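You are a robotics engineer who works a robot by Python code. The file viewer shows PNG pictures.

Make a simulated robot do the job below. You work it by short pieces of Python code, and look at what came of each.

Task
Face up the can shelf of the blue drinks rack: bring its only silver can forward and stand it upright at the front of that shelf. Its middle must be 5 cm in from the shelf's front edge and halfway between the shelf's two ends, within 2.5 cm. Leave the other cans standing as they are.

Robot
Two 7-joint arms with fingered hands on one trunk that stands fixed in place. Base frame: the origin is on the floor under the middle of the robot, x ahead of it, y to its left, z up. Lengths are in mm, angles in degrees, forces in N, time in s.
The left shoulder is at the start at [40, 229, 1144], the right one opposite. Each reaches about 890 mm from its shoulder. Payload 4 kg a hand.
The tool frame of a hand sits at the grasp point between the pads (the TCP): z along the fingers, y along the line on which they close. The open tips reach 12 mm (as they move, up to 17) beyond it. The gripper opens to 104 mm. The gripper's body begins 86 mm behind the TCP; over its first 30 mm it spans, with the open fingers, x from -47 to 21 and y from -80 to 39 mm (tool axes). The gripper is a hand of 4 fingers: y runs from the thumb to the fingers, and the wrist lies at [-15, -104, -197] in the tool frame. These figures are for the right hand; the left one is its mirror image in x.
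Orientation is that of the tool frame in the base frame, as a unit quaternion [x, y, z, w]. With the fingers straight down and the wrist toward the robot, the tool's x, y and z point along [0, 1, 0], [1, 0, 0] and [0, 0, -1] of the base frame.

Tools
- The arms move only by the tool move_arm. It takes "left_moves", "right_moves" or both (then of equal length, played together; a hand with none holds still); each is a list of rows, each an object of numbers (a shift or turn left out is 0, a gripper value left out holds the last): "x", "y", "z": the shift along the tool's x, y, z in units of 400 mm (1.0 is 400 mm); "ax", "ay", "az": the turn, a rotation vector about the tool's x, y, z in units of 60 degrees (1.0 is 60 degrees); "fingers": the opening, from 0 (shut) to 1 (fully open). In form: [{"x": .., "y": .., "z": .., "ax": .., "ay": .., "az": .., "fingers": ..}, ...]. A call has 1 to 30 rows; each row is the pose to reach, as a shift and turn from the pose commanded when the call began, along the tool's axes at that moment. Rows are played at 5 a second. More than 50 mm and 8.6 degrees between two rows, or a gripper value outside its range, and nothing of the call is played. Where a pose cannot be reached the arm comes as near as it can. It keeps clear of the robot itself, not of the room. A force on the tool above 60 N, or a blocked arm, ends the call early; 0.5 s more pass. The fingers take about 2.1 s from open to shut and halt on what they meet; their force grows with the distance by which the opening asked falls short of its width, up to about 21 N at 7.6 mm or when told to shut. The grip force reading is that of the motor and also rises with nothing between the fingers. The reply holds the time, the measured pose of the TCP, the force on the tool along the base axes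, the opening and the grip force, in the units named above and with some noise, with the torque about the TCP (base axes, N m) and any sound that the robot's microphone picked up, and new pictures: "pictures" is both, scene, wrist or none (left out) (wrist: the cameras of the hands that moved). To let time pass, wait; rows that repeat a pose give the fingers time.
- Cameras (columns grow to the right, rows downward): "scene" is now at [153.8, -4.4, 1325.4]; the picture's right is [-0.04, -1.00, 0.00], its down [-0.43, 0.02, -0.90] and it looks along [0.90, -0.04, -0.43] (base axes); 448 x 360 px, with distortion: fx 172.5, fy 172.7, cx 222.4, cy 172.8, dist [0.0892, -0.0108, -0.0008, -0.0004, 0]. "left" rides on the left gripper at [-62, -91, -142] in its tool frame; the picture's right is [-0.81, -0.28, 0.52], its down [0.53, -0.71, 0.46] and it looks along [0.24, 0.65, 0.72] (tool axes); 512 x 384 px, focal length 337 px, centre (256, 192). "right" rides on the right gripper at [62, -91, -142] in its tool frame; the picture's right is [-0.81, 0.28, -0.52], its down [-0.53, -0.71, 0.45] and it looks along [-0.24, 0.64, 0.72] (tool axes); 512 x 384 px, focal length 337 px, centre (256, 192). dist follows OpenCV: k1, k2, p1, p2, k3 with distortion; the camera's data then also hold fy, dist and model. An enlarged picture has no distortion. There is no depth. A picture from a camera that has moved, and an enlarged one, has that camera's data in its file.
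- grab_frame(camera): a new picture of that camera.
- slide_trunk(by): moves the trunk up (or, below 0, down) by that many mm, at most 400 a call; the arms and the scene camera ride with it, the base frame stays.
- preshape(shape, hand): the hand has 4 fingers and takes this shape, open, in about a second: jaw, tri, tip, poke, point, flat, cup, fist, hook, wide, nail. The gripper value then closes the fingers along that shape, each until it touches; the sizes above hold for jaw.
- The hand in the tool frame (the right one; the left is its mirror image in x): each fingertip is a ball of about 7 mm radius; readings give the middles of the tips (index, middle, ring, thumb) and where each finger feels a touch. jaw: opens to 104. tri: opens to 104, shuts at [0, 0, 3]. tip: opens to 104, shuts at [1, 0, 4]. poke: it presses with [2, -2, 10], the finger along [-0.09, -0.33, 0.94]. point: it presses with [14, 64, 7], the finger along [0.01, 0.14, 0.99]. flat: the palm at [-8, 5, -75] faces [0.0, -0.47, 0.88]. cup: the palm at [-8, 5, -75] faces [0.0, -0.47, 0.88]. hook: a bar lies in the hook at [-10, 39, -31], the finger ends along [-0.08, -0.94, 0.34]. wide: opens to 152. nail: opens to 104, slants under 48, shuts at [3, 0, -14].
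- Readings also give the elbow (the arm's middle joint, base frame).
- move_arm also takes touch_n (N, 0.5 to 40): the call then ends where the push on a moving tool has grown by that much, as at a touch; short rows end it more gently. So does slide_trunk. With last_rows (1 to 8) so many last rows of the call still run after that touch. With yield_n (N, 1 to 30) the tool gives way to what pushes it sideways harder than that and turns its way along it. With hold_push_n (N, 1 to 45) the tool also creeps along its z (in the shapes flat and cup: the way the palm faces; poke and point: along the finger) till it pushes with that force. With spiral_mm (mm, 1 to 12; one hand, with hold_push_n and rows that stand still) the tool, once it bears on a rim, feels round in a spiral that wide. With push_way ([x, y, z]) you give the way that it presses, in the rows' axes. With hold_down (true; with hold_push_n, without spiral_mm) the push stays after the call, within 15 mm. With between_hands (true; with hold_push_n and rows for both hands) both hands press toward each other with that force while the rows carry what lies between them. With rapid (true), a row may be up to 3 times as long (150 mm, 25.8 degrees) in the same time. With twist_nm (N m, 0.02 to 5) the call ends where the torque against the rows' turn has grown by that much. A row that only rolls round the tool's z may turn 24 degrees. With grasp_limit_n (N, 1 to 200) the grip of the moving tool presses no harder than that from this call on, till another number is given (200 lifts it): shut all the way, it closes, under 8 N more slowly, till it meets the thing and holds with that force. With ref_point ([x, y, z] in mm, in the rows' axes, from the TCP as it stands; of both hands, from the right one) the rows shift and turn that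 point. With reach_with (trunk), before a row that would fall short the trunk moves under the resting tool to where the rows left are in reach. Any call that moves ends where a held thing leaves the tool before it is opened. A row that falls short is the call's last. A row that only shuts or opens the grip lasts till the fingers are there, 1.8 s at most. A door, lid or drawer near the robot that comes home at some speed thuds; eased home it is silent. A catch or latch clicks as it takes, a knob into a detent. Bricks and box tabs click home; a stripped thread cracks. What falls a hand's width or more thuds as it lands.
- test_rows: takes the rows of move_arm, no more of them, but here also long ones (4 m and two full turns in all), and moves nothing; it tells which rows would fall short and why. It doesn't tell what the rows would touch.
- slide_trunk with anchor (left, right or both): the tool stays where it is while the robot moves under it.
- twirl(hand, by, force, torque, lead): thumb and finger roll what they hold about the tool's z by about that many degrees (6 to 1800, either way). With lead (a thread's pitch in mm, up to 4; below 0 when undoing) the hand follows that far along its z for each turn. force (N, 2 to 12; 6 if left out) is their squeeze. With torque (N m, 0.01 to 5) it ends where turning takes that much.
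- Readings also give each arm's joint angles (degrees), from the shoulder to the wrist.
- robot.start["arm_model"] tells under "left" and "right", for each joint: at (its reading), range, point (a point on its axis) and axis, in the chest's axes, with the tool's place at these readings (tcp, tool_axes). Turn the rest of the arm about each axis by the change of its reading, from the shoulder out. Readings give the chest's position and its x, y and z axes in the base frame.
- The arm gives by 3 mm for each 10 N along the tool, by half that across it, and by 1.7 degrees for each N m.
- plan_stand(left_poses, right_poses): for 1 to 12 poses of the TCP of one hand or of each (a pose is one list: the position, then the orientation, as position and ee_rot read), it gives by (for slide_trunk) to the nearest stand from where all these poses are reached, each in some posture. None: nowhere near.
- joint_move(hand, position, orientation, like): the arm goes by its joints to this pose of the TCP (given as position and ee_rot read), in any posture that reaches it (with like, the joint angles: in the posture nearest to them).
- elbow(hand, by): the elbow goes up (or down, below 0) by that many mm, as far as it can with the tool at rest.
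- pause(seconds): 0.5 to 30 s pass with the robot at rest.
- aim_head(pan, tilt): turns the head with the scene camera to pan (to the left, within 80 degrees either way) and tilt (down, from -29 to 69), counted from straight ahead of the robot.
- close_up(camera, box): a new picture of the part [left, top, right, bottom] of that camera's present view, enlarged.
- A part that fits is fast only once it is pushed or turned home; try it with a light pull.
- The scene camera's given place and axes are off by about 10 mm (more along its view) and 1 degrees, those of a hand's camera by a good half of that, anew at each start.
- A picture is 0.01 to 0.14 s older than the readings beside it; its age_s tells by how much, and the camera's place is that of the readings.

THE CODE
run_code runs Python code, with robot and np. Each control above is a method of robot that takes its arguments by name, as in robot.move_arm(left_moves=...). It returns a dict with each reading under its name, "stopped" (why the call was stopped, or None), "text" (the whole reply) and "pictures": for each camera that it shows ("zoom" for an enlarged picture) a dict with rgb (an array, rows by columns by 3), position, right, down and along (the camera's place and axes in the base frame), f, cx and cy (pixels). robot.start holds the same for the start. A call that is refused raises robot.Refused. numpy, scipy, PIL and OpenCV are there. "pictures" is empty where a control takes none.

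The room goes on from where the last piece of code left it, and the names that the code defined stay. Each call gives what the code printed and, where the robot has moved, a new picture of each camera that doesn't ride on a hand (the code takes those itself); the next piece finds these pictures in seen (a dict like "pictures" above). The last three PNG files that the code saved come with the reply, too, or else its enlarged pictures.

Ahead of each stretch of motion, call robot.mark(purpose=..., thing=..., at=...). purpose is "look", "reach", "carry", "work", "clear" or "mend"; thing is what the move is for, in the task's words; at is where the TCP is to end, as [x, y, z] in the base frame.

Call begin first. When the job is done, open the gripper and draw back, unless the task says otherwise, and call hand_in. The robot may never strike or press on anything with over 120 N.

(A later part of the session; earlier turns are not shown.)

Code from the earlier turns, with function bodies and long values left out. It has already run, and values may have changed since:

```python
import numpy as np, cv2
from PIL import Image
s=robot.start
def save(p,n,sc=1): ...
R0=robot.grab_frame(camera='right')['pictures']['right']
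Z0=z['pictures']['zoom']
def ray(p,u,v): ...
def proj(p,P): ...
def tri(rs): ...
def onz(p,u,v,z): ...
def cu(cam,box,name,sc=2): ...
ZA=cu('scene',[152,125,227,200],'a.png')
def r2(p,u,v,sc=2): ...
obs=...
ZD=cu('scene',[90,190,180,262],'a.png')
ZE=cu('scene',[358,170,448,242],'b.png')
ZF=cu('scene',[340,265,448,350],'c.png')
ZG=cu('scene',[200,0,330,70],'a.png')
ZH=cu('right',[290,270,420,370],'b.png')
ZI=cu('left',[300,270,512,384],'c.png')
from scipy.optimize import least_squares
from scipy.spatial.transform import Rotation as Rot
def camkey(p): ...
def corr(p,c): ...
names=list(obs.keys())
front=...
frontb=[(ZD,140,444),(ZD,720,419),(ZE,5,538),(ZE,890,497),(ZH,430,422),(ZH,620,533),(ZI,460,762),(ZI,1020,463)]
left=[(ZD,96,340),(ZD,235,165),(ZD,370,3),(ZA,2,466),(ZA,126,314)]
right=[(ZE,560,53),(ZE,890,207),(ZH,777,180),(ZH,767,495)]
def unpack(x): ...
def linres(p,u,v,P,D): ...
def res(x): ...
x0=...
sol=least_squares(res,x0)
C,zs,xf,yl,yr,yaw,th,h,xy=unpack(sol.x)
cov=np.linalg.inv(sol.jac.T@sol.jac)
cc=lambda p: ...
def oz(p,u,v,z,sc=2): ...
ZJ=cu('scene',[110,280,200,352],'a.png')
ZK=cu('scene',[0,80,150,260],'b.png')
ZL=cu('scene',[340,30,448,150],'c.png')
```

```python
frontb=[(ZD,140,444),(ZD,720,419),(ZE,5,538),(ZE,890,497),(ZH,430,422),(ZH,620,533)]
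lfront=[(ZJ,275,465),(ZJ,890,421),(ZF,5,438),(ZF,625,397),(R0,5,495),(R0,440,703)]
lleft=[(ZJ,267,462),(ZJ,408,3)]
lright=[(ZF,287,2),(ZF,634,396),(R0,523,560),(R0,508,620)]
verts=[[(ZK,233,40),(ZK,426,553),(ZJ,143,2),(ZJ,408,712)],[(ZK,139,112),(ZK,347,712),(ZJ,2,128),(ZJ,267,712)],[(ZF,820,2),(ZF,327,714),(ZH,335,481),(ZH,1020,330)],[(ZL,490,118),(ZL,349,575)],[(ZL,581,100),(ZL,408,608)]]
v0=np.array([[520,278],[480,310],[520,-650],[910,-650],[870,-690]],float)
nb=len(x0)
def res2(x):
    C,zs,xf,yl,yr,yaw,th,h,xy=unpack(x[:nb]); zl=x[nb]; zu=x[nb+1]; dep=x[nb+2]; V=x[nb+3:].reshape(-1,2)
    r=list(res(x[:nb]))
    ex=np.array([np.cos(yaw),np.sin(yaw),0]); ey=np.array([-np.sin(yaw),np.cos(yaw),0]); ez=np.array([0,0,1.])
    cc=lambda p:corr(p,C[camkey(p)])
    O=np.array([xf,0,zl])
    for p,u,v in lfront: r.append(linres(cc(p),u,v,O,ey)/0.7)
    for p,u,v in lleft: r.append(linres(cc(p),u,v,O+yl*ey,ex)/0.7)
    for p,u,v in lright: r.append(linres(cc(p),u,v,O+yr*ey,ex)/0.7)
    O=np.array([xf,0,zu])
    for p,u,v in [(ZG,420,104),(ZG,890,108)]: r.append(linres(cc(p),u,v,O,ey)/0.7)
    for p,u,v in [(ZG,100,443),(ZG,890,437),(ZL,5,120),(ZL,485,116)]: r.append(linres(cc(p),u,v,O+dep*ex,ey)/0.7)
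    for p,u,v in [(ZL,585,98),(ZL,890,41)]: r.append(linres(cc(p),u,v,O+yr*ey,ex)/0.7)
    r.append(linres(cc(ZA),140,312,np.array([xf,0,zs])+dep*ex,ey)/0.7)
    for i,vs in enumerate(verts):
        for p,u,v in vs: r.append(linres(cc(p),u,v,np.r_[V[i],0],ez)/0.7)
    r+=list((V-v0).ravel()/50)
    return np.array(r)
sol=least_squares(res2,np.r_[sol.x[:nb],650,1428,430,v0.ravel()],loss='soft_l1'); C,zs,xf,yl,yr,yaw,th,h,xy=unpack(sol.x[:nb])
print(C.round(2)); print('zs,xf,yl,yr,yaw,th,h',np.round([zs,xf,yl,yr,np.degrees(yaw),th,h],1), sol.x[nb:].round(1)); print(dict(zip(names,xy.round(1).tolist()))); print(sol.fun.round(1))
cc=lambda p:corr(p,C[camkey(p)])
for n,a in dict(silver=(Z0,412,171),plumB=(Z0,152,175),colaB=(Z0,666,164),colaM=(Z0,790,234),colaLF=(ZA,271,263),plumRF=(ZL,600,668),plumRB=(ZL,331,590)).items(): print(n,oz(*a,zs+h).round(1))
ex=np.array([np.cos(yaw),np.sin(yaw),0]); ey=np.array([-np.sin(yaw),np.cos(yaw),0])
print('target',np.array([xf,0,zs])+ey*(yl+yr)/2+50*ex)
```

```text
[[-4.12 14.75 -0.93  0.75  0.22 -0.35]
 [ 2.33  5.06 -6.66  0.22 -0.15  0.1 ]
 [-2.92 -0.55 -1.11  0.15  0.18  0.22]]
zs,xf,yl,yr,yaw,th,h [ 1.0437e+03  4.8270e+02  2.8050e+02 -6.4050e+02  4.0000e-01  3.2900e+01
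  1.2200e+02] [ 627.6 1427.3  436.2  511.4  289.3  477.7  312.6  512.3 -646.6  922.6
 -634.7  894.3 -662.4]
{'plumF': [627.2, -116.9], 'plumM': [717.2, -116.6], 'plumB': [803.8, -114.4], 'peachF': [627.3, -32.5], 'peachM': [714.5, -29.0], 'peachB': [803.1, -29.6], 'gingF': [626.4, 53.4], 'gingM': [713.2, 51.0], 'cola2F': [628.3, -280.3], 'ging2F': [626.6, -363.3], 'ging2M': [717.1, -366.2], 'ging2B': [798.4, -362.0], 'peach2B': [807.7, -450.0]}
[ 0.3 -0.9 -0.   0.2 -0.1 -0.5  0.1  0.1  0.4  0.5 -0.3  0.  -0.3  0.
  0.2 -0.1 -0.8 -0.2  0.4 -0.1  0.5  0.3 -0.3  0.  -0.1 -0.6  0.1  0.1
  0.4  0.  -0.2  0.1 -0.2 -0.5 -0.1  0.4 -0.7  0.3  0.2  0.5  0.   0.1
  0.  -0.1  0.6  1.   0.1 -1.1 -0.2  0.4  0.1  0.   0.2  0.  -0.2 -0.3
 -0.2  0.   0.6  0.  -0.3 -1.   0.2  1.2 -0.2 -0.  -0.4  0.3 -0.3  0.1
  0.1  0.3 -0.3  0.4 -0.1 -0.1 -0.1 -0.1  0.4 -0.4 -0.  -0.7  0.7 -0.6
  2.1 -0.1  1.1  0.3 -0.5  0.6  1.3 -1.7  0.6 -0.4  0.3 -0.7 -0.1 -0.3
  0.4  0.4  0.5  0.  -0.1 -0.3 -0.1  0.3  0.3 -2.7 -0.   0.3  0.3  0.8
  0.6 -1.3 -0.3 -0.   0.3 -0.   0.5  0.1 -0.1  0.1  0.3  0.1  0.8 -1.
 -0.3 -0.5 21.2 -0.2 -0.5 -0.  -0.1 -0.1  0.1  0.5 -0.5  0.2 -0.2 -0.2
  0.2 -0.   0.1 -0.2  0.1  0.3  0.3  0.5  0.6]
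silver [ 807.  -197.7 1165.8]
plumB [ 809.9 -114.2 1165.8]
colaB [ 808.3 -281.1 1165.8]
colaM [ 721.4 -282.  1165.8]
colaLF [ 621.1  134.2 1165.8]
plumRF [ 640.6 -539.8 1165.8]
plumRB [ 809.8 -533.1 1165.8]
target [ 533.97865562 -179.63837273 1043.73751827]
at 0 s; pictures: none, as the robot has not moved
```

```python
def Rp(th,yaw=0):
    t=np.radians(th); M=np.array([[0,1,0],[np.cos(t),0,np.sin(t)],[np.sin(t),0,-np.cos(t)]]).T
    return Rot.from_euler('z',yaw,degrees=True)*Rot.from_matrix(M)
cmd={'p':np.array(s['right_position'],float),'R':Rot.from_quat(s['right_ee_rot'])}
def rows(poses,base=None):
    b=base or cmd; out=[]
    for P,Rr,f in poses:
        d=b['R'].inv().apply(np.array(P,float)-b['p'])/400; a=np.degrees((b['R'].inv()*Rr).as_rotvec())/60
        r=dict(x=d[0],y=d[1],z=d[2],ax=a[0],ay=a[1],az=a[2]); r={k:float(v) for k,v in r.items()}
        if f is not None: r['fingers']=float(f)
        out.append(r)
    return out
for th_ in (0,8,12,15,20,25):
    ps=[([480,-230,1200],Rp(30),None),([640,-198,1195],Rp(30),None),([790,-198,1190],Rp(max(th_,25)),None),([807,-198,1128],Rp(th_),None),([807,-198,1143],Rp(th_),None),([533,-180,1143],Rp(th_),None)]
    t=robot.test_rows(right_moves=rows(ps)); print(th_,t['text'])
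```

```text
0 right hand would fall short: row 4, 5 (row 4: joint 7 at its end (1 is at the shoulder); short by 15.0 mm and 6.0 degrees; another posture of the arm reaches the last pose; with reach_with the robot looks for a place from which the rows are in reach)
right fingertips at the last pose, as now bent (base frame): [[590.0, -173.0, 1140.0], [591.0, -190.0, 1139.0], [591.0, -207.0, 1143.0], [473.0, -179.0, 1141.0]]
8 every row is in reach
right fingertips at the last pose, as now bent (base frame): [[590.0, -173.0, 1148.0], [591.0, -190.0, 1147.0], [590.0, -207.0, 1151.0], [474.0, -179.0, 1133.0]]
12 every row is in reach
right fingertips at the last pose, as now bent (base frame): [[589.0, -173.0, 1152.0], [590.0, -190.0, 1151.0], [590.0, -207.0, 1155.0], [475.0, -179.0, 1129.0]]
15 every row is in reach
right fingertips at the last pose, as now bent (base frame): [[589.0, -173.0, 1155.0], [590.0, -190.0, 1154.0], [589.0, -207.0, 1158.0], [475.0, -179.0, 1126.0]]
20 every row is in reach
right fingertips at the last pose, as now bent (base frame): [[587.0, -173.0, 1160.0], [589.0, -190.0, 1159.0], [587.0, -207.0, 1163.0], [477.0, -179.0, 1121.0]]
25 every row is in reach
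right fingertips at the last pose, as now bent (base frame): [[586.0, -173.0, 1165.0], [587.0, -190.0, 1164.0], [585.0, -207.0, 1168.0], [479.0, -179.0, 1116.0]]
at 0 s; pictures: scene
```

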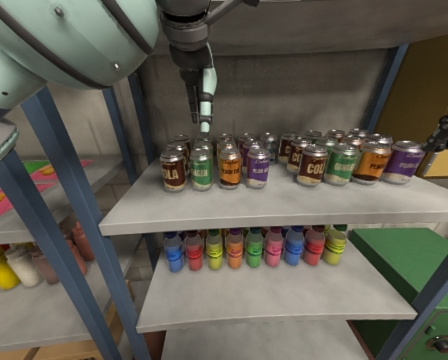

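```python
from scipy.interpolate import PchipInterpolator
def path(wps,n,ease=True):
    # wps: rows of x,y,z,pitch ; smooth curve through them, eased in time
    W=np.array(wps,float); d=np.r_[0,np.cumsum(np.linalg.norm(np.diff(W,axis=0)*[1,1,1,3],axis=1))]; f=PchipInterpolator(d/d[-1],W)
    t=np.arange(1,n+1)/n
    if ease: t=0.75*(0.5-0.5*np.cos(np.pi*t))+0.25*t
    return f(t)
def go(Q,fing=None,test=False,**kw):
    ps=[(q[:3],Rp(q[3]),(fing[i] if isinstance(fing,(list,np.ndarray)) else fing)) for i,q in enumerate(Q)]
    if test: return robot.test_rows(right_moves=rows(ps))
    r=robot.move_arm(right_moves=rows(ps),**kw)
    if r['stopped'] is None: cmd['p']=np.array(ps[-1][0],float); cmd['R']=ps[-1][1]
    return r
def show(r):
    print('\n'.join(l for l in r['text'].split('\n') if not l.startswith('left_') or l.startswith('left_position') or l.startswith('left_force')))
Q=path([[*cmd['p'],0],[500,-245,1214,20],[660,-194,1210,28]],13)
print(Q.round(0)); t=go(Q,test=True); print(t['text'])
if 'every row' in t['text']:
    robot.mark(purpose='reach',thing='silver can',at=[807,-194,1128])
    r=go(Q,1.0,pictures='wrist'); show(r); R1=r['pictures']['right']; save(R1,'a.png',2); print({k:v for k,v in R1.items() if k!='rgb'})
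```

```text
[[ 388. -348. 1220.    2.]
 [ 398. -334. 1219.    4.]
 [ 413. -316. 1218.    7.]
 [ 432. -295. 1217.   11.]
 [ 456. -274. 1216.   15.]
 [ 484. -254. 1215.   18.]
 [ 514. -238. 1214.   21.]
 [ 545. -224. 1213.   23.]
 [ 577. -213. 1212.   25.]
 [ 606. -204. 1211.   27.]
 [ 631. -199. 1211.   27.]
 [ 649. -195. 1210.   28.]
 [ 660. -194. 1210.   28.]]
every row is in reach
right fingertips at the last pose, as now bent (base frame): [[711.0, -186.0, 1235.0], [713.0, -203.0, 1234.0], [711.0, -220.0, 1238.0], [608.0, -193.0, 1180.0]]
time: 3.9
left_position: [522.4, 30.1, 1255.5]
left_force: [0.2, 0.4, -0.3]
right_position: [659.6, -191.4, 1209.0]
right_ee_rot: [0.686, 0.687, 0.169, 0.17]
right_force: [0.7, -0.3, -0.3]
right_wrist_torque: [0.01, -0.03, -0.02]
right_opening: 103.9
right_grasp_force: 0.0
right_shape: jaw
right_fingertips: [[5.8, 57.6, 3.4], [-11.2, 58.6, 4.1], [-28.4, 58.4, 0.1], [0.8, -58.8, 2.6]]
right_joint angles: [91.6, 41.0, -58.3, 103.0, -136.6, 83.6, -129.1]
right_elbow: [314.8, -431.7, 1171.8]
right joints allow a turn about the tool's z of: [140.0, -30.0]
trunk travel left (down, up): [-350.0, 157.0]
chest position: [16.5, 1.2, 1147.5]
chest axes: [[0.9999, 0.0, -0.0136], [0.0, 1.0, 0.0], [0.0136, 0.0, 0.9999]]
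head pan, tilt: [-2.4, 24.7]
{'position': array([ 511.6, -128. , 1292.1]), 'right': array([ 0.0014, -0.8086,  0.5884]), 'down': array([-0.4177, -0.5351, -0.7343]), 'along': array([ 0.9086, -0.2446, -0.3384]), 'f': 337.2, 'cx': 256.0, 'cy': 192.0, 'age_s': 0.032}
at 4 s; pictures: scene, a.png
```

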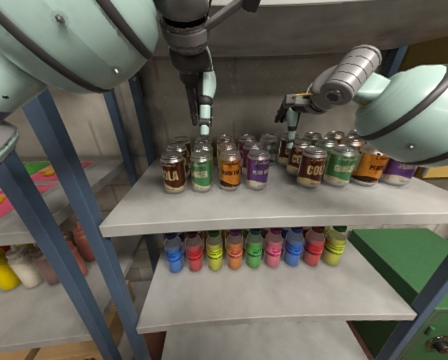

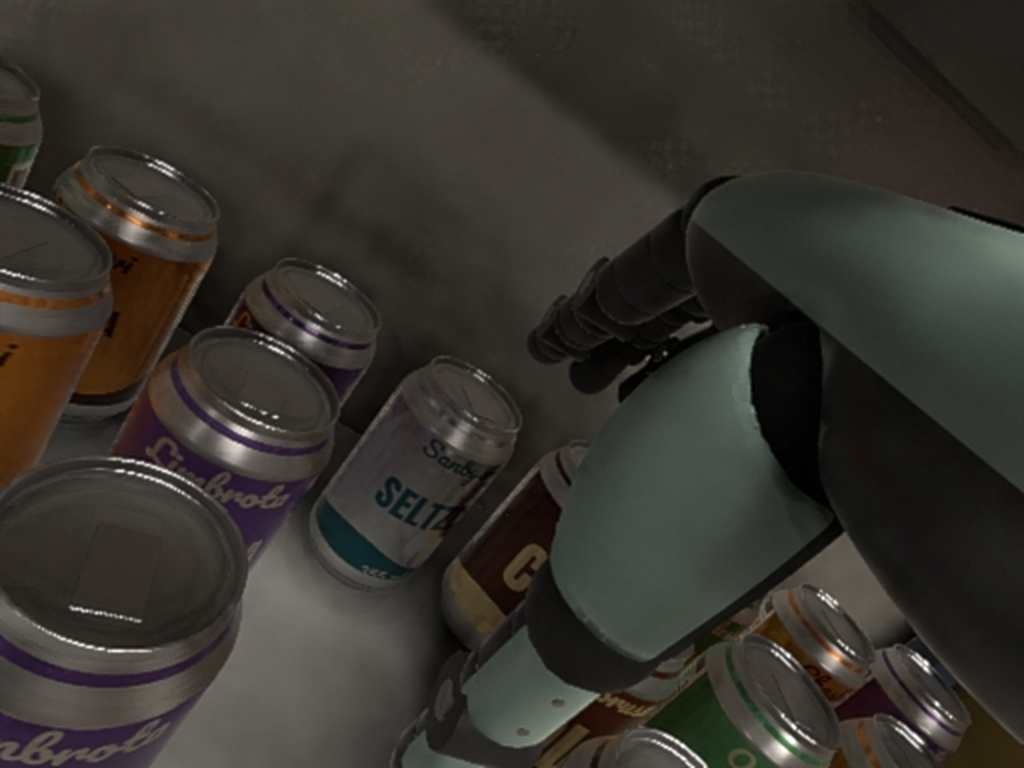

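```python
def corr(p,c):
    q=dict(p); B=np.array([p['right'],p['down'],p['along']]).T
    Rm=Rot.from_rotvec(B@np.radians(c[3:])).as_matrix()
    q['position']=p['position']+B@c[:3]
    for k in('right','down','along'): q[k]=Rm@p[k]
    return q
def camkey(p):
    if 'key' in p: return p['key']
    return 0 if p['position'][0]<200 else (1 if abs(p['position'][0]-432.2)<3 and p['position'][1]>-60 else 2)
obs['plumB'].append((R1,327,300)); obs['plumM'].append((R1,263,381)); obs['peachB'].append((R1,152,188)); obs['peach2B'].append((R1,833,625))
obs['silver']=[(Z0,412,171),(R1,475,394)]; obs['plum2B']=[(ZL,331,590),(R1,928,686)]
verts[1].pop(1)
names=list(obs.keys())
x0=np.r_[np.zeros(18),zs,xf,yl,yr,yaw,th,h,np.array([tri([r2(*a) for a in obs[k]])[0][:2] for k in names]).ravel()]; nb=len(x0)
def res3(x):
    r=list(res2(x)); C=x[:18].reshape(3,6)
    # right index fingertip seen by the right camera
    tip=np.array(s['right_position'])+Rot.from_quat(s['right_ee_rot']).apply([5.8,57.6,3.4])
    r+=list((proj(corr(R0,C[2]),tip)[0]-np.array([549/2,344/2]))/2)
    return np.array(r)
sol=least_squares(res3,np.r_[x0,628,1428,436,v0.ravel()],loss='soft_l1'); C,zs,xf,yl,yr,yaw,th,h,xy=unpack(sol.x[:nb])
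print(C.round(2)); print('zs,xf,yl,yr,yaw,th,h',np.round([zs,xf,yl,yr,np.degrees(yaw),th,h],1).tolist(), sol.x[nb:].round(1)); print(dict(zip(names,xy.round(1).tolist()))); print(sol.fun.round(1))
cc=lambda p:corr(p,C[camkey(p)])
ex=np.array([np.cos(yaw),np.sin(yaw),0]); ey=np.array([-np.sin(yaw),np.cos(yaw),0])
print('target',np.array([xf,0,zs])+ey*(yl+yr)/2+50*ex)
def drawcan(im,p,c,z0,sc=2,col=(255,255,0)):
    a=np.linspace(0,2*np.pi,60)
    for rad,dz in ((27,122),(33,104),(33,10)):
        q=proj(p,np.c_[c[0]+rad*np.cos(a),c[1]+rad*np.sin(a),np.full(60,z0+dz)])
        cv2.polylines(im,[(((q+.5)*sc-.5)*16).astype(np.int32)],True,col,1,cv2.LINE_AA,4)
im=cv2.resize(R1['rgb'],None,fx=2,fy=2,interpolation=cv2.INTER_CUBIC)
for k,c in zip(names,xy): drawcan(im,cc(R1),c,zs)
Image.fromarray(im).save('a.png')
ZM=cu('scene',[255,20,448,175],'b.png')
```

```text
[[-14.02   3.63  -0.9   -0.29   0.     0.81]
 [ -0.48   2.31  11.51   0.07  -0.28   0.11]
 [  2.21   3.36   2.71   0.06  -0.43  -0.11]]
zs,xf,yl,yr,yaw,th,h [1040.0, 486.7, 281.1, -645.1, 0.4, 33.1, 122.5] [ 621.1 1425.6  438.4  512.5  287.8  479.3  310.8  513.7 -646.5  923.2
 -633.9  895.  -661.5]
{'plumF': [631.5, -118.0], 'plumM': [721.3, -117.7], 'plumB': [809.3, -116.1], 'peachF': [631.8, -33.3], 'peachM': [719.4, -29.9], 'peachB': [808.5, -30.9], 'gingF': [631.0, 52.9], 'gingM': [718.2, 50.4], 'cola2F': [634.1, -283.1], 'ging2F': [632.4, -366.7], 'ging2M': [723.4, -369.5], 'ging2B': [805.1, -365.2], 'peach2B': [814.0, -453.3], 'silver': [811.5, -198.8], 'plum2B': [813.7, -535.8]}
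[ 0.2 -0.6 -0.   0.2 -0.1 -0.2  0.1  0.7  0.4 -0.1  0.7  0.5 -0.2 -0.3
 -0.3 -0.  -0.4  0.2  0.1 -0.1 -0.7 -0.1  0.3 -0.1  0.8  0.4 -0.2 -0.1
 -0.1 -0.2 -0.1 -0.5  0.1  0.1  0.5  0.1 -0.3  0.1 -0.3 -0.7 -0.1  0.5
 -0.7  0.2  0.1  0.5  0.   0.   0.  -0.   0.6  0.9  0.1 -1.  -0.3  0.4
 -0.1  0.   0.5 -0.2 -0.2  0.2  0.1  0.   0.3  0.3 -0.2 -0.1  0.2  0.
 -0.2 -0.3 -0.2  0.1  0.4 -0.  -0.1 -1.   0.2  1.2 -0.3 -0.1 -0.4  0.3
 -0.2  0.2  0.1  0.2 -0.2  0.4 -0.1 -0.2 -0.2 -0.   0.5 -0.4 -0.1 -1.2
 -0.2 -2.   0.5 -0.1 -0.4  0.   1.2 -0.1  0.6  2.9  0.2 -0.7  0.3  0.6
  0.8  0.7  0.1 -1.1 -0.3  0.2 -0.2 -0.3 -0.   0.3  0.5 -2.7  0.1  0.3
  0.2  0.7  0.9 -1.  -0.4 -0.1  0.4  0.1  0.6  0.2 -0.1 -0.   0.5  0.
  0.8 -1.  -0.2 -0.1  0.2 -0.1  0.  -0.2 -0.   0.1  0.5 -0.5  0.3 -0.3
 -0.1  0.2 -0.   0.  -0.1  0.1  0.3  0.3  0.5  0.6  0.1  0.9]
target [ 537.9949223  -181.59179483 1040.042759  ]
at 4 s; pictures: a.png, b.png
```

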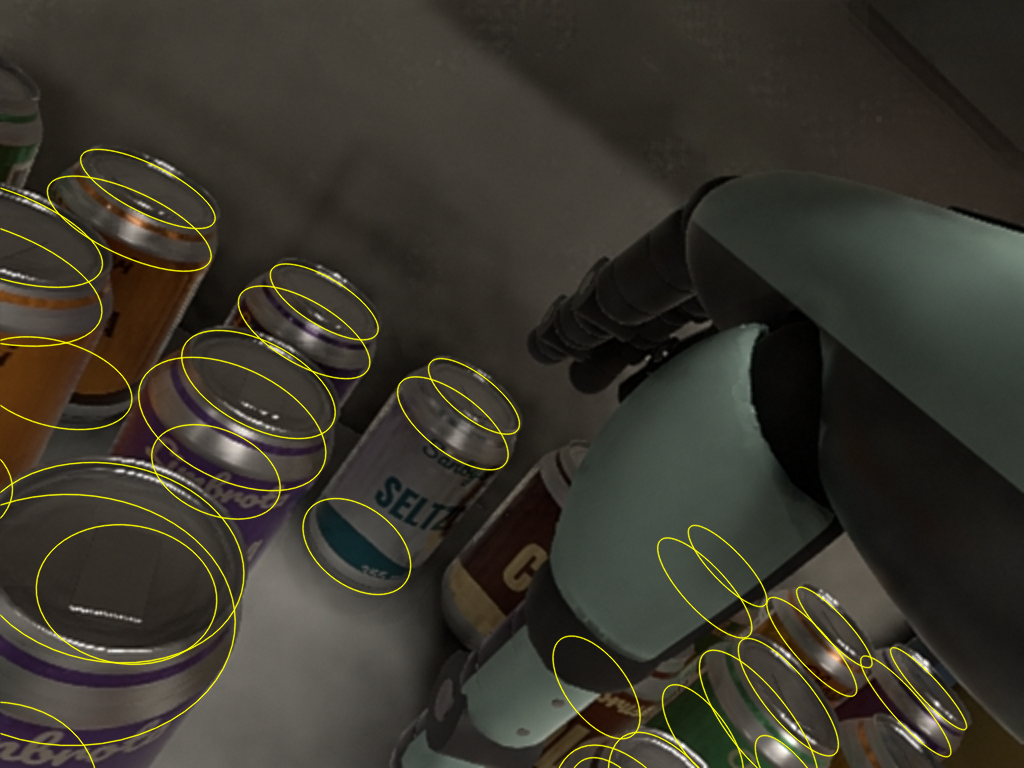

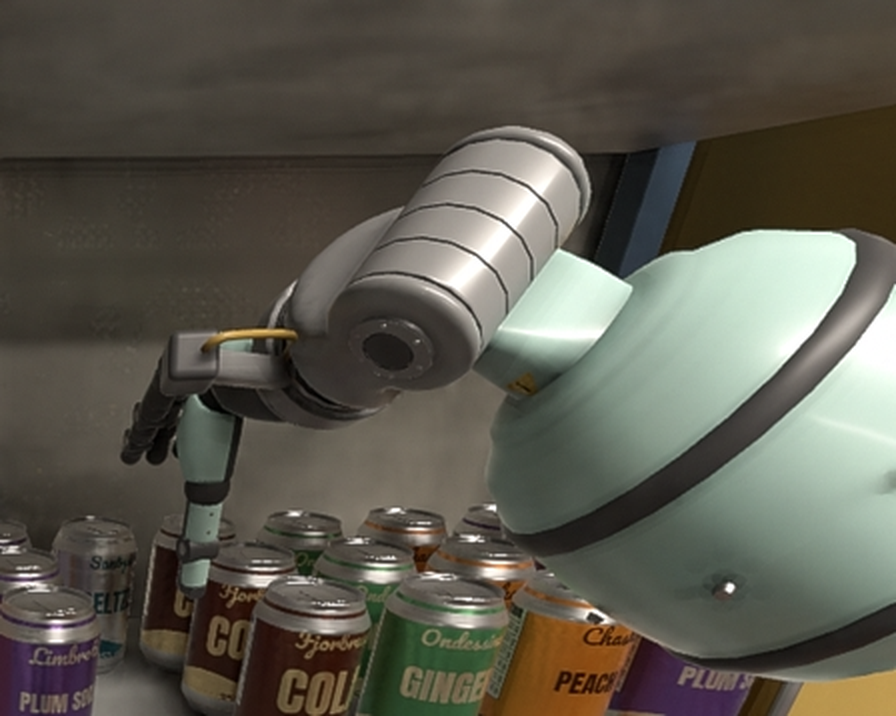

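```python
Q=path([[*cmd['p'],28],[765,-196.5,1192,26],[803,-196.5,1172,21],[810,-196.5,1150,15],[810,-196.5,1127,12]],13)
for q in Q:
    Rr=Rp(q[3]); print(q.round(0),'finger',(q[:3]+Rr.apply([-11,58,4])).round(0),'thumb',(q[:3]+Rr.apply([0,-59,2])).round(0),'wrist',(q[:3]+Rr.apply([-15,-104,-197])).round(0))
t=go(Q,test=True); print(t['text'])
if 'every row' in t['text']:
    robot.mark(purpose='reach',thing='silver can',at=[810,-196,1127])
    r=go(Q,1.0,pictures='wrist'); show(r); R2=r['pictures']['right']
    im=cv2.resize(R2['rgb'],None,fx=2,fy=2,interpolation=cv2.INTER_CUBIC); im=(255*(im/255.)**0.7).astype(np.uint8)
    for k,c in zip(names,xy):
        if k in('silver','plumB'): drawcan(im,cc(R2),c,zs)
    Image.fromarray(im).save('a.png'); ZM=cu('scene',[235,70,375,190],'b.png')
```

```text
[ 667. -194. 1210.   28.] finger [ 720. -205. 1234.] thumb [ 616. -194. 1180.] wrist [ 482. -209. 1335.]
[ 678. -195. 1209.   28.] finger [ 731. -206. 1233.] thumb [ 627. -195. 1180.] wrist [ 494. -210. 1335.]
[ 693. -195. 1208.   28.] finger [ 746. -206. 1231.] thumb [ 642. -195. 1179.] wrist [ 509. -210. 1334.]
[ 711. -196. 1205.   28.] finger [ 764. -207. 1228.] thumb [ 660. -196. 1176.] wrist [ 528. -211. 1332.]
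[ 731. -196. 1201.   27.] finger [ 784. -207. 1224.] thumb [ 679. -196. 1172.] wrist [ 549. -211. 1329.]
[ 751. -196. 1196.   26.] finger [ 805. -207. 1218.] thumb [ 700. -196. 1168.] wrist [ 571. -211. 1326.]
[ 772. -196. 1190.   26.] finger [ 826. -208. 1211.] thumb [ 720. -196. 1162.] wrist [ 593. -212. 1322.]
[ 793. -196. 1180.   23.] finger [ 848. -208. 1200.] thumb [ 740. -196. 1155.] wrist [ 620. -212. 1320.]
[ 805. -196. 1169.   20.] finger [ 860. -208. 1185.] thumb [ 750. -196. 1147.] wrist [ 639. -212. 1318.]
[ 809. -196. 1156.   16.] finger [ 866. -208. 1168.] thumb [ 753. -196. 1137.] wrist [ 655. -212. 1316.]
[ 810. -196. 1143.   14.] finger [ 867. -208. 1153.] thumb [ 753. -196. 1127.] wrist [ 662. -212. 1309.]
[ 810. -196. 1133.   13.] finger [ 867. -208. 1142.] thumb [ 753. -196. 1118.] wrist [ 666. -212. 1303.]
[ 810. -196. 1127.   12.] finger [ 868. -208. 1135.] thumb [ 753. -196. 1113.] wrist [ 667. -212. 1298.]
every row is in reach
right fingertips at the last pose, as now bent (base frame): [[866.0, -189.0, 1136.0], [867.0, -206.0, 1135.0], [867.0, -223.0, 1139.0], [752.0, -195.0, 1113.0]]
time: 7.0
left_position: [522.6, 30.0, 1255.4]
left_force: [0.2, -0.3, -0.2]
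right_position: [808.5, -194.6, 1126.4]
right_ee_rot: [0.701, 0.706, 0.074, 0.074]
right_force: [0.3, 0.8, -0.4]
right_wrist_torque: [-0.01, 0.03, 0.01]
right_opening: 103.9
right_grasp_force: 0.0
right_shape: jaw
right_fingertips: [[6.6, 59.1, 3.0], [-11.2, 58.6, 4.1], [-28.4, 58.4, 0.1], [0.8, -58.8, 2.6]]
right_joint angles: [94.7, 18.8, -63.3, 47.6, -127.6, 68.3, -154.3]
right_elbow: [372.5, -315.4, 1188.8]
right joints allow a turn about the tool's z of: [40.0, -10.0]
trunk travel left (down, up): [-355.0, 152.0]
chest position: [16.8, 1.2, 1147.5]
chest axes: [[0.9999, 0.0, -0.0139], [0.0, 1.0, 0.0], [0.0139, 0.0, 0.9999]]
head pan, tilt: [-2.4, 24.7]
at 7 s; pictures: scene, a.png, b.png
```

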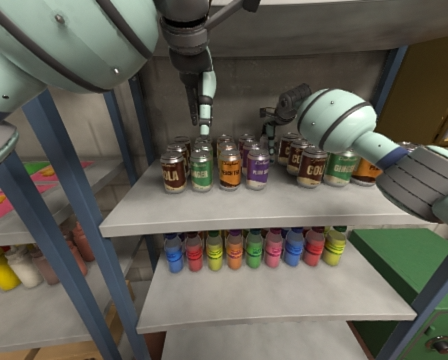

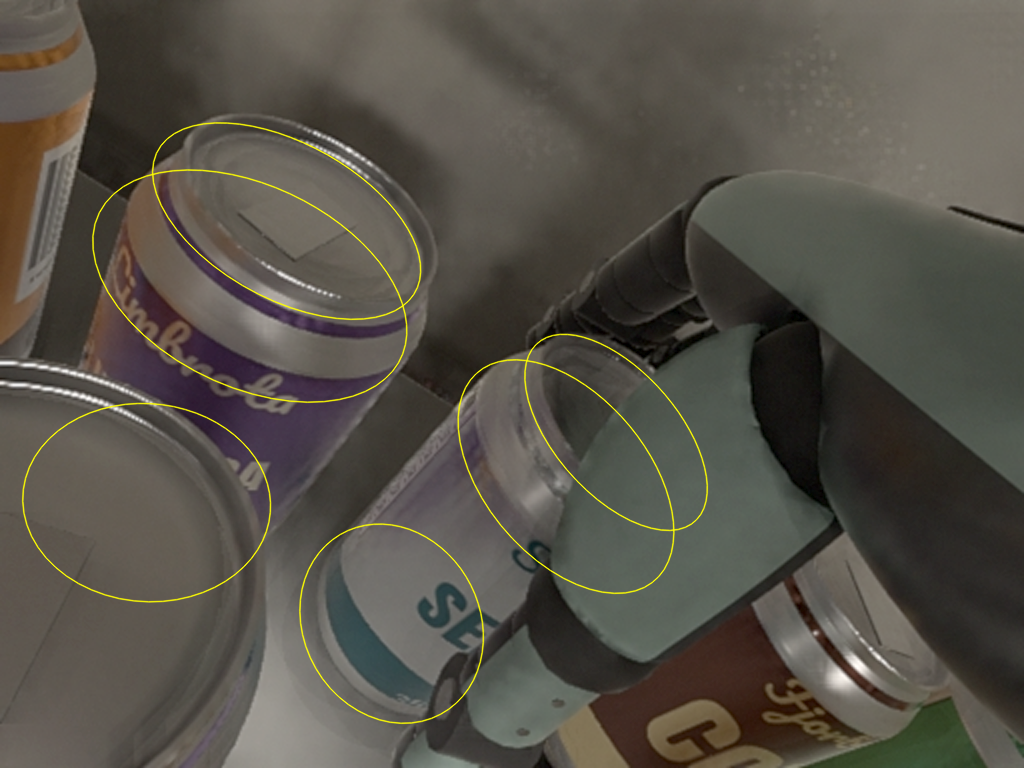

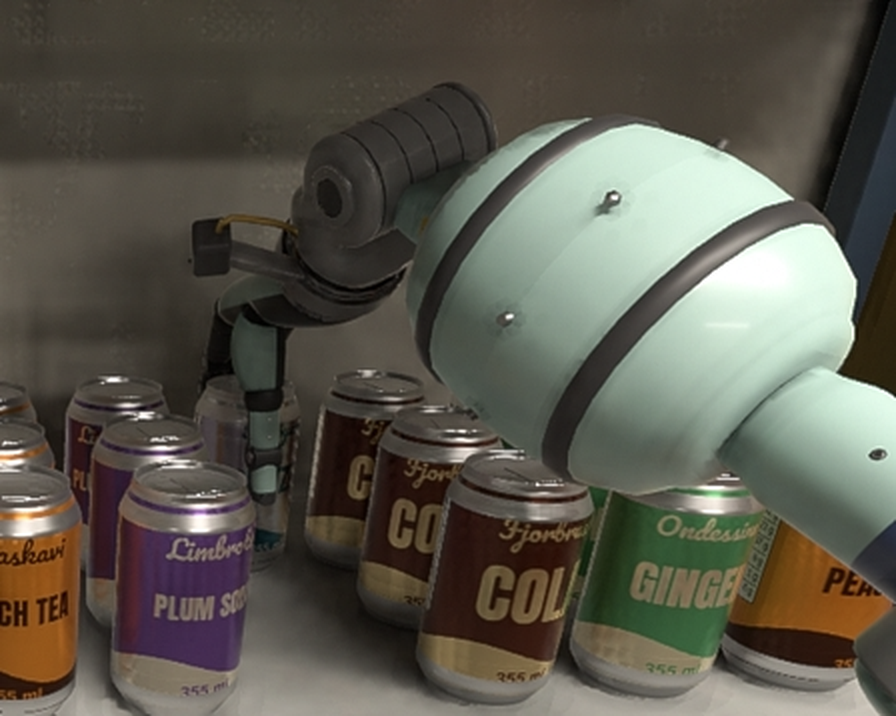

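```python
rim={'plumB':[(R2,184,152),(R2,203,123),(R2,245,113),(R2,320,133),(R2,400,190),(R2,437,262),(R2,420,300),(R2,372,317),(R2,300,298),(R2,225,235)],
     'silver':[(R2,531,370),(R2,541,342),(R2,572,334),(R2,620,347),(R2,545,420)]}
bot={'silver':[(R2,317,600),(R2,330,655),(R2,375,705)]}
def res4(x):
    r=list(res3(x[:-1])); C,zs,xf,yl,yr,yaw,th,h,xy=unpack(x[:nb]); rr=x[-1]
    for k,L in rim.items():
        c=xy[names.index(k)]
        for p,u,v in L:
            P=onz(corr(p,C[camkey(p)]),(u+.5)/2-.5,(v+.5)/2-.5,zs+h); r.append((np.linalg.norm(P[:2]-c)-rr)/1.0)
    r.append((rr-27.5)/1.5)
    return np.array(r)
sol4=least_squares(res4,np.r_[sol.x,27.5],loss='soft_l1'); C,zs,xf,yl,yr,yaw,th,h,xy=unpack(sol4.x[:nb])
print(C.round(2)); print('zs,xf,yl,yr,yaw,th,h',np.round([zs,xf,yl,yr,np.degrees(yaw),th,h],1).tolist(), sol4.x[-1]); print(dict(zip(names,xy.round(1).tolist()))); print(sol4.fun[-18:].round(1))
cc=lambda p:corr(p,C[camkey(p)])
ex=np.array([np.cos(yaw),np.sin(yaw),0]); ey=np.array([-np.sin(yaw),np.cos(yaw),0])
print('target',np.array([xf,0,zs])+ey*(yl+yr)/2+50*ex)
im=cv2.resize(R2['rgb'],None,fx=2,fy=2,interpolation=cv2.INTER_CUBIC); im=(255*(im/255.)**0.7).astype(np.uint8)
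for k,c in zip(names,xy):
    if k in('silver','plumB','plumM'): drawcan(im,cc(R2),c,zs)
Image.fromarray(im).save('a.png')
```

```text
[[-15.33   3.83   0.88  -0.26   0.2    0.91]
 [ -0.56   1.04  13.99   0.32  -0.26   0.09]
 [  0.94   2.96   5.79  -0.08  -0.07  -0.  ]]
zs,xf,yl,yr,yaw,th,h [1037.2, 490.7, 283.0, -649.5, 0.2, 33.3, 123.6] 27.761808615184034
{'plumF': [635.7, -119.4], 'plumM': [725.7, -118.8], 'plumB': [817.1, -118.4], 'peachF': [636.1, -34.1], 'peachM': [724.5, -30.9], 'peachB': [814.2, -32.0], 'gingF': [635.4, 52.5], 'gingM': [723.3, 49.9], 'cola2F': [636.2, -285.1], 'ging2F': [634.4, -368.8], 'ging2M': [725.9, -372.2], 'ging2B': [808.3, -368.3], 'peach2B': [817.2, -457.1], 'silver': [815.4, -201.2], 'plum2B': [816.6, -540.4]}
[ 0.1  0.6 -1.2 -0.3  0.8  1.   0.3 -0.3  0.1  1.6  1.2 -2.   0.1  0.
 -1.1  0.1 -0.3  0.2]
target [ 541.39113067 -183.05505397 1037.19034543]
at 7 s; pictures: a.png
```

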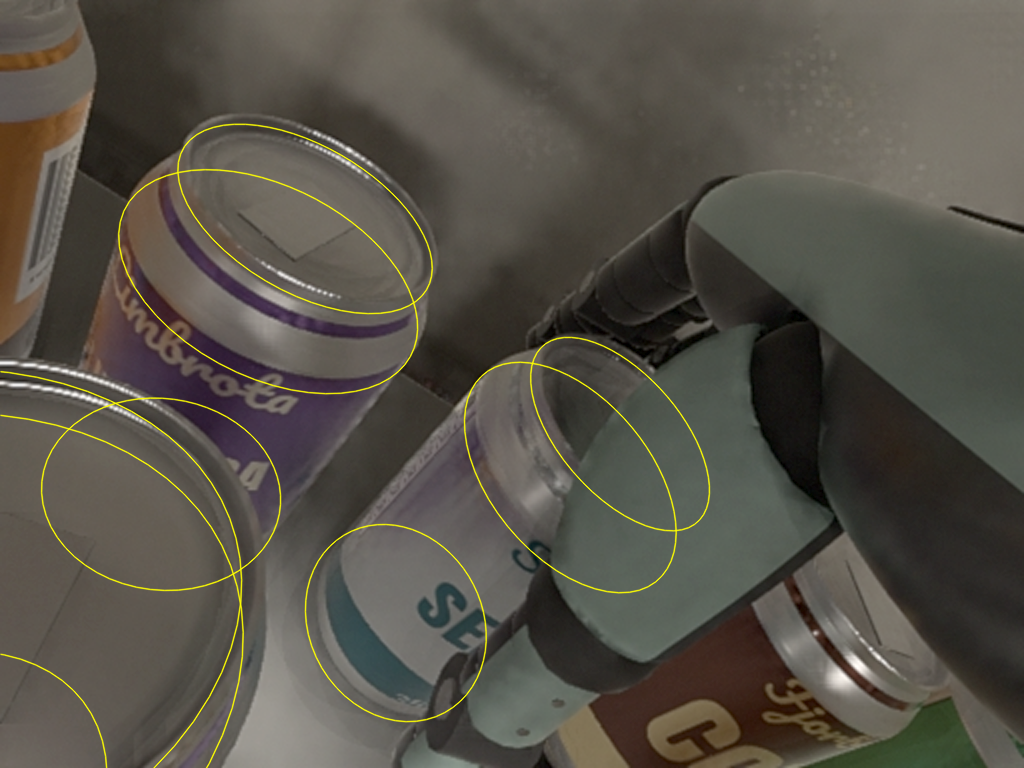

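```python
robot.mark(purpose='reach',thing='silver can',at=[813,-197,1127])
Q=np.array([[812,-198,1127,12],[813.5,-199,1127,12],[813.5,-199,1127,12],[813.5,-199,1127,12]])
r=go(Q,[0.92,0.82,0.0,0.0],pictures='wrist',grasp_limit_n=18); show(r); R3=r['pictures']['right']; rg=r
im=cv2.resize(R3['rgb'],None,fx=2,fy=2,interpolation=cv2.INTER_CUBIC); im=(255*(im/255.)**0.7).astype(np.uint8)
for k,c in zip(names,xy):
    if k in('silver','plumB'): drawcan(im,cc(R3),c,zs)
Image.fromarray(im).save('a.png'); ZM=cu('scene',[240,110,315,180],'b.png')
```

```text
time: 10.0
left_position: [522.7, 30.1, 1255.4]
left_force: [0.1, 0.3, 0.1]
right_position: [811.1, -197.3, 1127.3]
right_ee_rot: [0.702, 0.705, 0.073, 0.071]
right_force: [0.3, 0.6, -0.3]
right_mean force: [-0.85, 0.12, -0.25]
right_wrist_torque: [0.02, 0.05, -0.02]
right_opening: 58.7
right_grasp_force: 17.9
right_shape: jaw
right_fingertips: [[5.9, 41.3, 3.3], [-11.8, 42.8, 4.3], [-28.4, 36.4, 0.0], [0.2, -32.2, 3.0]]
right_touch: [[4.4, 37.0, 3.0], [-11.2, 37.9, 3.4], [-24.3, 32.8, 0.8], [0.6, -28.3, 3.6]]
right_joint angles: [95.1, 18.1, -63.2, 45.4, -127.2, 67.8, -155.6]
right_elbow: [371.0, -311.1, 1193.6]
right joints allow a turn about the tool's z of: [30.0, -10.0]
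trunk travel left (down, up): [-355.0, 152.0]
chest position: [16.9, 1.2, 1147.5]
chest axes: [[0.9999, 0.0, -0.0139], [0.0, 1.0, 0.0], [0.0139, 0.0, 0.9999]]
head pan, tilt: [-2.4, 24.7]
at 10 s; pictures: scene, a.png, b.png
```

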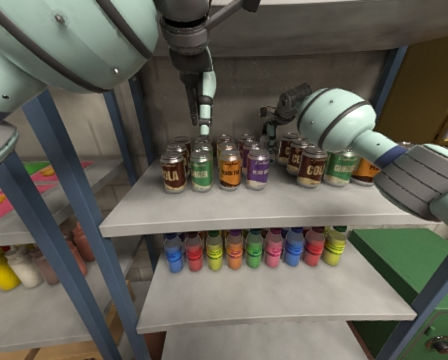

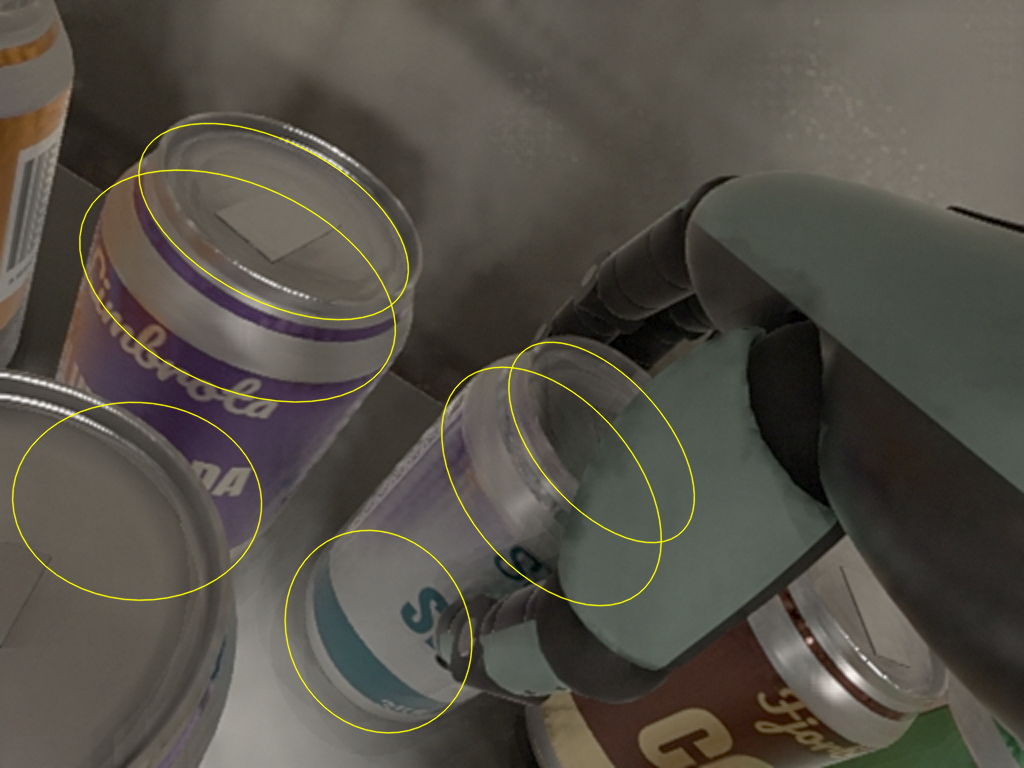

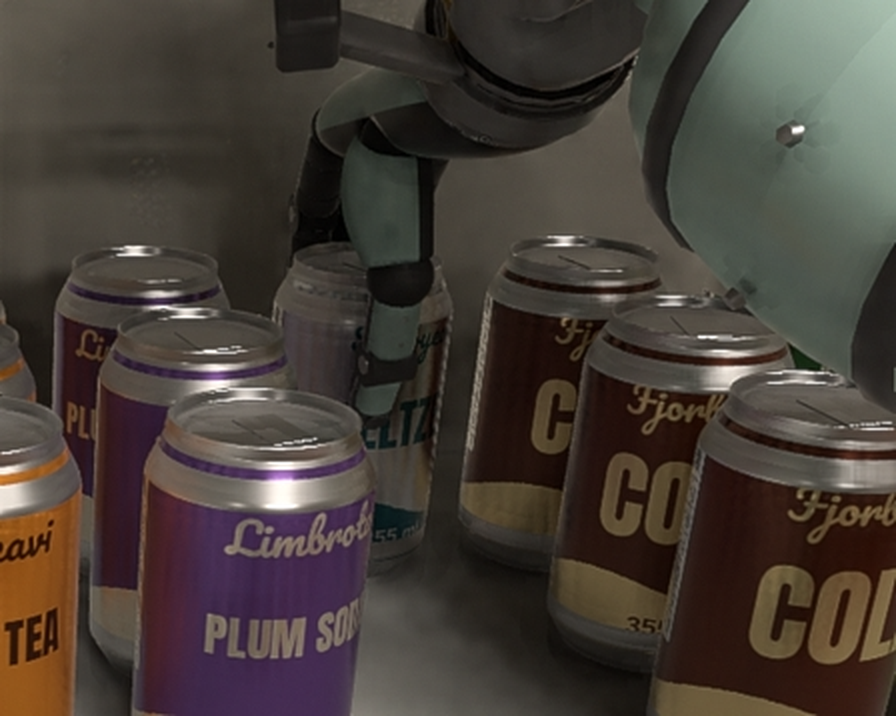

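```python
Qa=np.array([[813.5,-199,1131,12],[812.5,-199,1138,12],[809,-199,1144,12]])
Qb=path([[809,-199,1144,12],[785,-199,1149,12],[700,-199,1149,12],[620,-198,1149,12],[565,-188,1146,12],[538.5,-181,1136,12]],16)
Q=np.r_[Qa,Qb]; print(Q.round(0))
t=go(Q,test=True); print(t['text'])
if 'every row' in t['text']:
    robot.mark(purpose='carry',thing='silver can',at=[538.5,-181,1127])
    r=go(Q,None,pictures='both'); show(r); R4=r['pictures']['right']; S4=r['pictures']['scene']; r4=r
    im=cv2.resize(R4['rgb'],None,fx=2,fy=2,interpolation=cv2.INTER_CUBIC)
    Image.fromarray(im).save('a.png'); ZM=cu('scene',[240,110,390,235],'b.png')
```

```text
[[ 814. -199. 1131.   12.]
 [ 812. -199. 1138.   12.]
 [ 809. -199. 1144.   12.]
 [ 803. -199. 1146.   12.]
 [ 793. -199. 1148.   12.]
 [ 779. -199. 1149.   12.]
 [ 762. -199. 1149.   12.]
 [ 742. -199. 1149.   12.]
 [ 720. -199. 1149.   12.]
 [ 697. -199. 1149.   12.]
 [ 672. -199. 1149.   12.]
 [ 648. -199. 1149.   12.]
 [ 624. -198. 1149.   12.]
 [ 602. -196. 1149.   12.]
 [ 582. -192. 1148.   12.]
 [ 566. -188. 1146.   12.]
 [ 553. -185. 1143.   12.]
 [ 544. -183. 1139.   12.]
 [ 538. -181. 1136.   12.]]
every row is in reach
right fingertips at the last pose, as now bent (base frame): [[578.0, -174.0, 1141.0], [580.0, -191.0, 1141.0], [574.0, -208.0, 1144.0], [506.0, -180.0, 1126.0]]
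time: 14.2
left_position: [522.9, 29.8, 1255.3]
left_force: [-0.2, -0.9, -0.8]
right_position: [536.6, -179.8, 1136.9]
right_ee_rot: [0.703, 0.704, 0.074, 0.074]
right_force: [-0.1, -0.2, -3.7]
right_wrist_torque: [0.04, 0.02, 0.04]
right_opening: 58.2
right_grasp_force: 18.0
right_shape: jaw
right_fingertips: [[6.2, 40.1, 3.5], [-11.3, 43.0, 4.2], [-28.3, 35.9, 0.1], [-1.5, -34.5, 2.7]]
right_touch: [[5.1, 35.7, 3.5], [-11.1, 37.4, 2.7], [-24.4, 31.2, -1.0], [-0.1, -29.3, 4.6]]
right_joint angles: [87.6, 46.1, -55.9, 121.9, -122.8, 100.3, -118.2]
right_elbow: [296.4, -458.2, 1157.6]
right joints allow a turn about the tool's z of: [310.0, -40.0]
trunk travel left (down, up): [-355.0, 152.0]
chest position: [15.2, -0.8, 1151.4]
chest axes: [[0.9999, 0.0, -0.014], [0.0, 1.0, 0.0002], [0.014, -0.0002, 0.9999]]
head pan, tilt: [-2.4, 24.7]
at 14 s; pictures: scene, a.png, b.png
```

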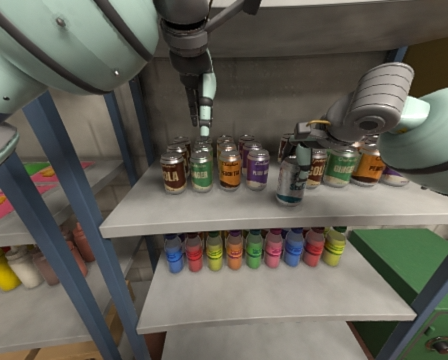

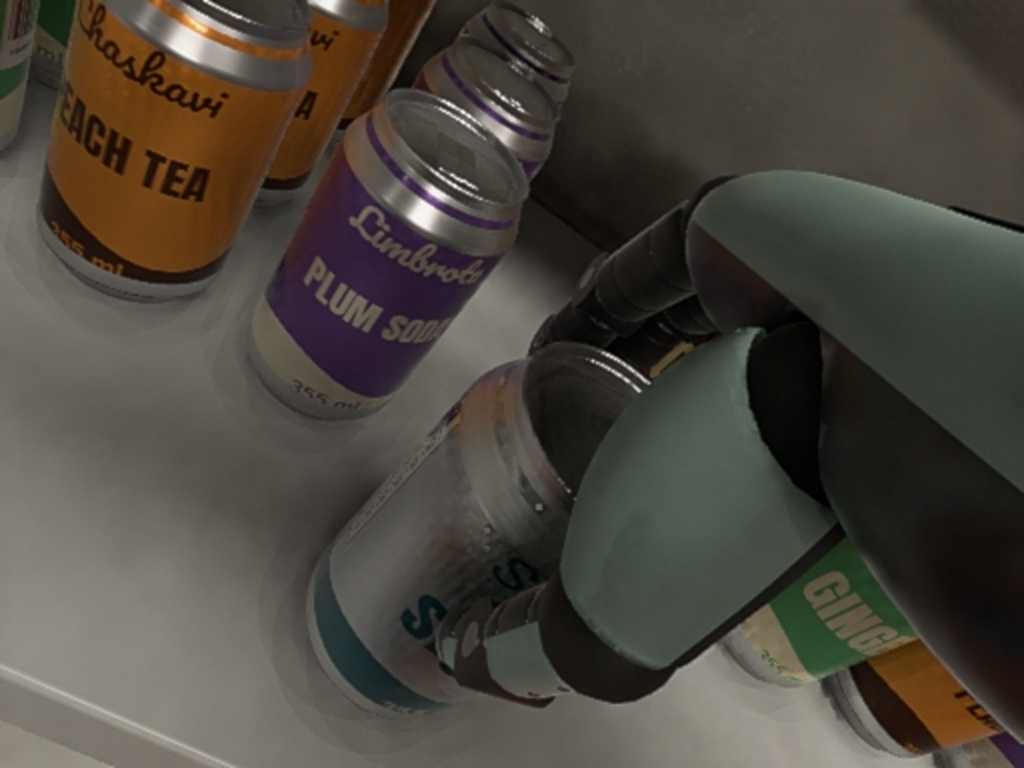

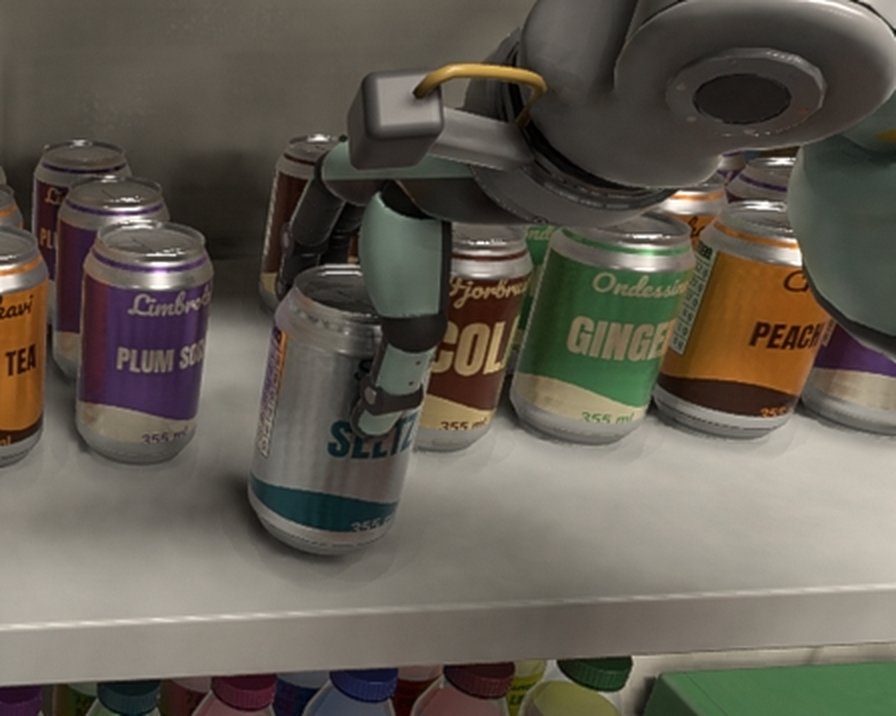

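```python
Rr=Rot.from_quat(r4['right_ee_rot']); cpos=np.array(r4['right_position'])+Rr.apply([-6,3.5,3]); print('can',cpos)
for p,u,v in [(R4,5,668),(R4,215,760)]: print('edge by hand cam',oz(p,u,v,zs).round(1))
for p,u,v in [(ZM,5,628),(ZM,450,607),(ZM,890,586)]: print('edge by scene',oz(p,u,v,zs).round(1))
for nm,p,f in(('a.png',R4,2),('b.png',ZM,2)):
    im=cv2.resize(p['rgb'],None,fx=2,fy=2,interpolation=cv2.INTER_CUBIC)
    drawcan(im,cc(p),cpos,zs+9.5)
    for k,c in zip(names,xy):
        if k in('plumF','peachF','ging2F'): drawcan(im,cc(p),c,zs,col=(0,255,255))
    q=proj(cc(p),np.array([xf,0,zs])+np.linspace(-400,50,20)[:,None]*ey); cv2.polylines(im,[((q+.5)*2-.5).astype(np.int32)],False,(255,0,0),1,cv2.LINE_AA)
    Image.fromarray(im).save(nm)
```

```text
can [ 540.65605045 -185.79462967 1134.69480843]
edge by hand cam [ 491.6  -96.5 1037.2]
edge by hand cam [ 491.5 -154.4 1037.2]
edge by scene [ 490.6  -30.5 1037.2]
edge by scene [ 491.4 -226.4 1037.2]
edge by scene [ 492.3 -428.1 1037.2]
at 14 s; pictures: a.png, b.png
```

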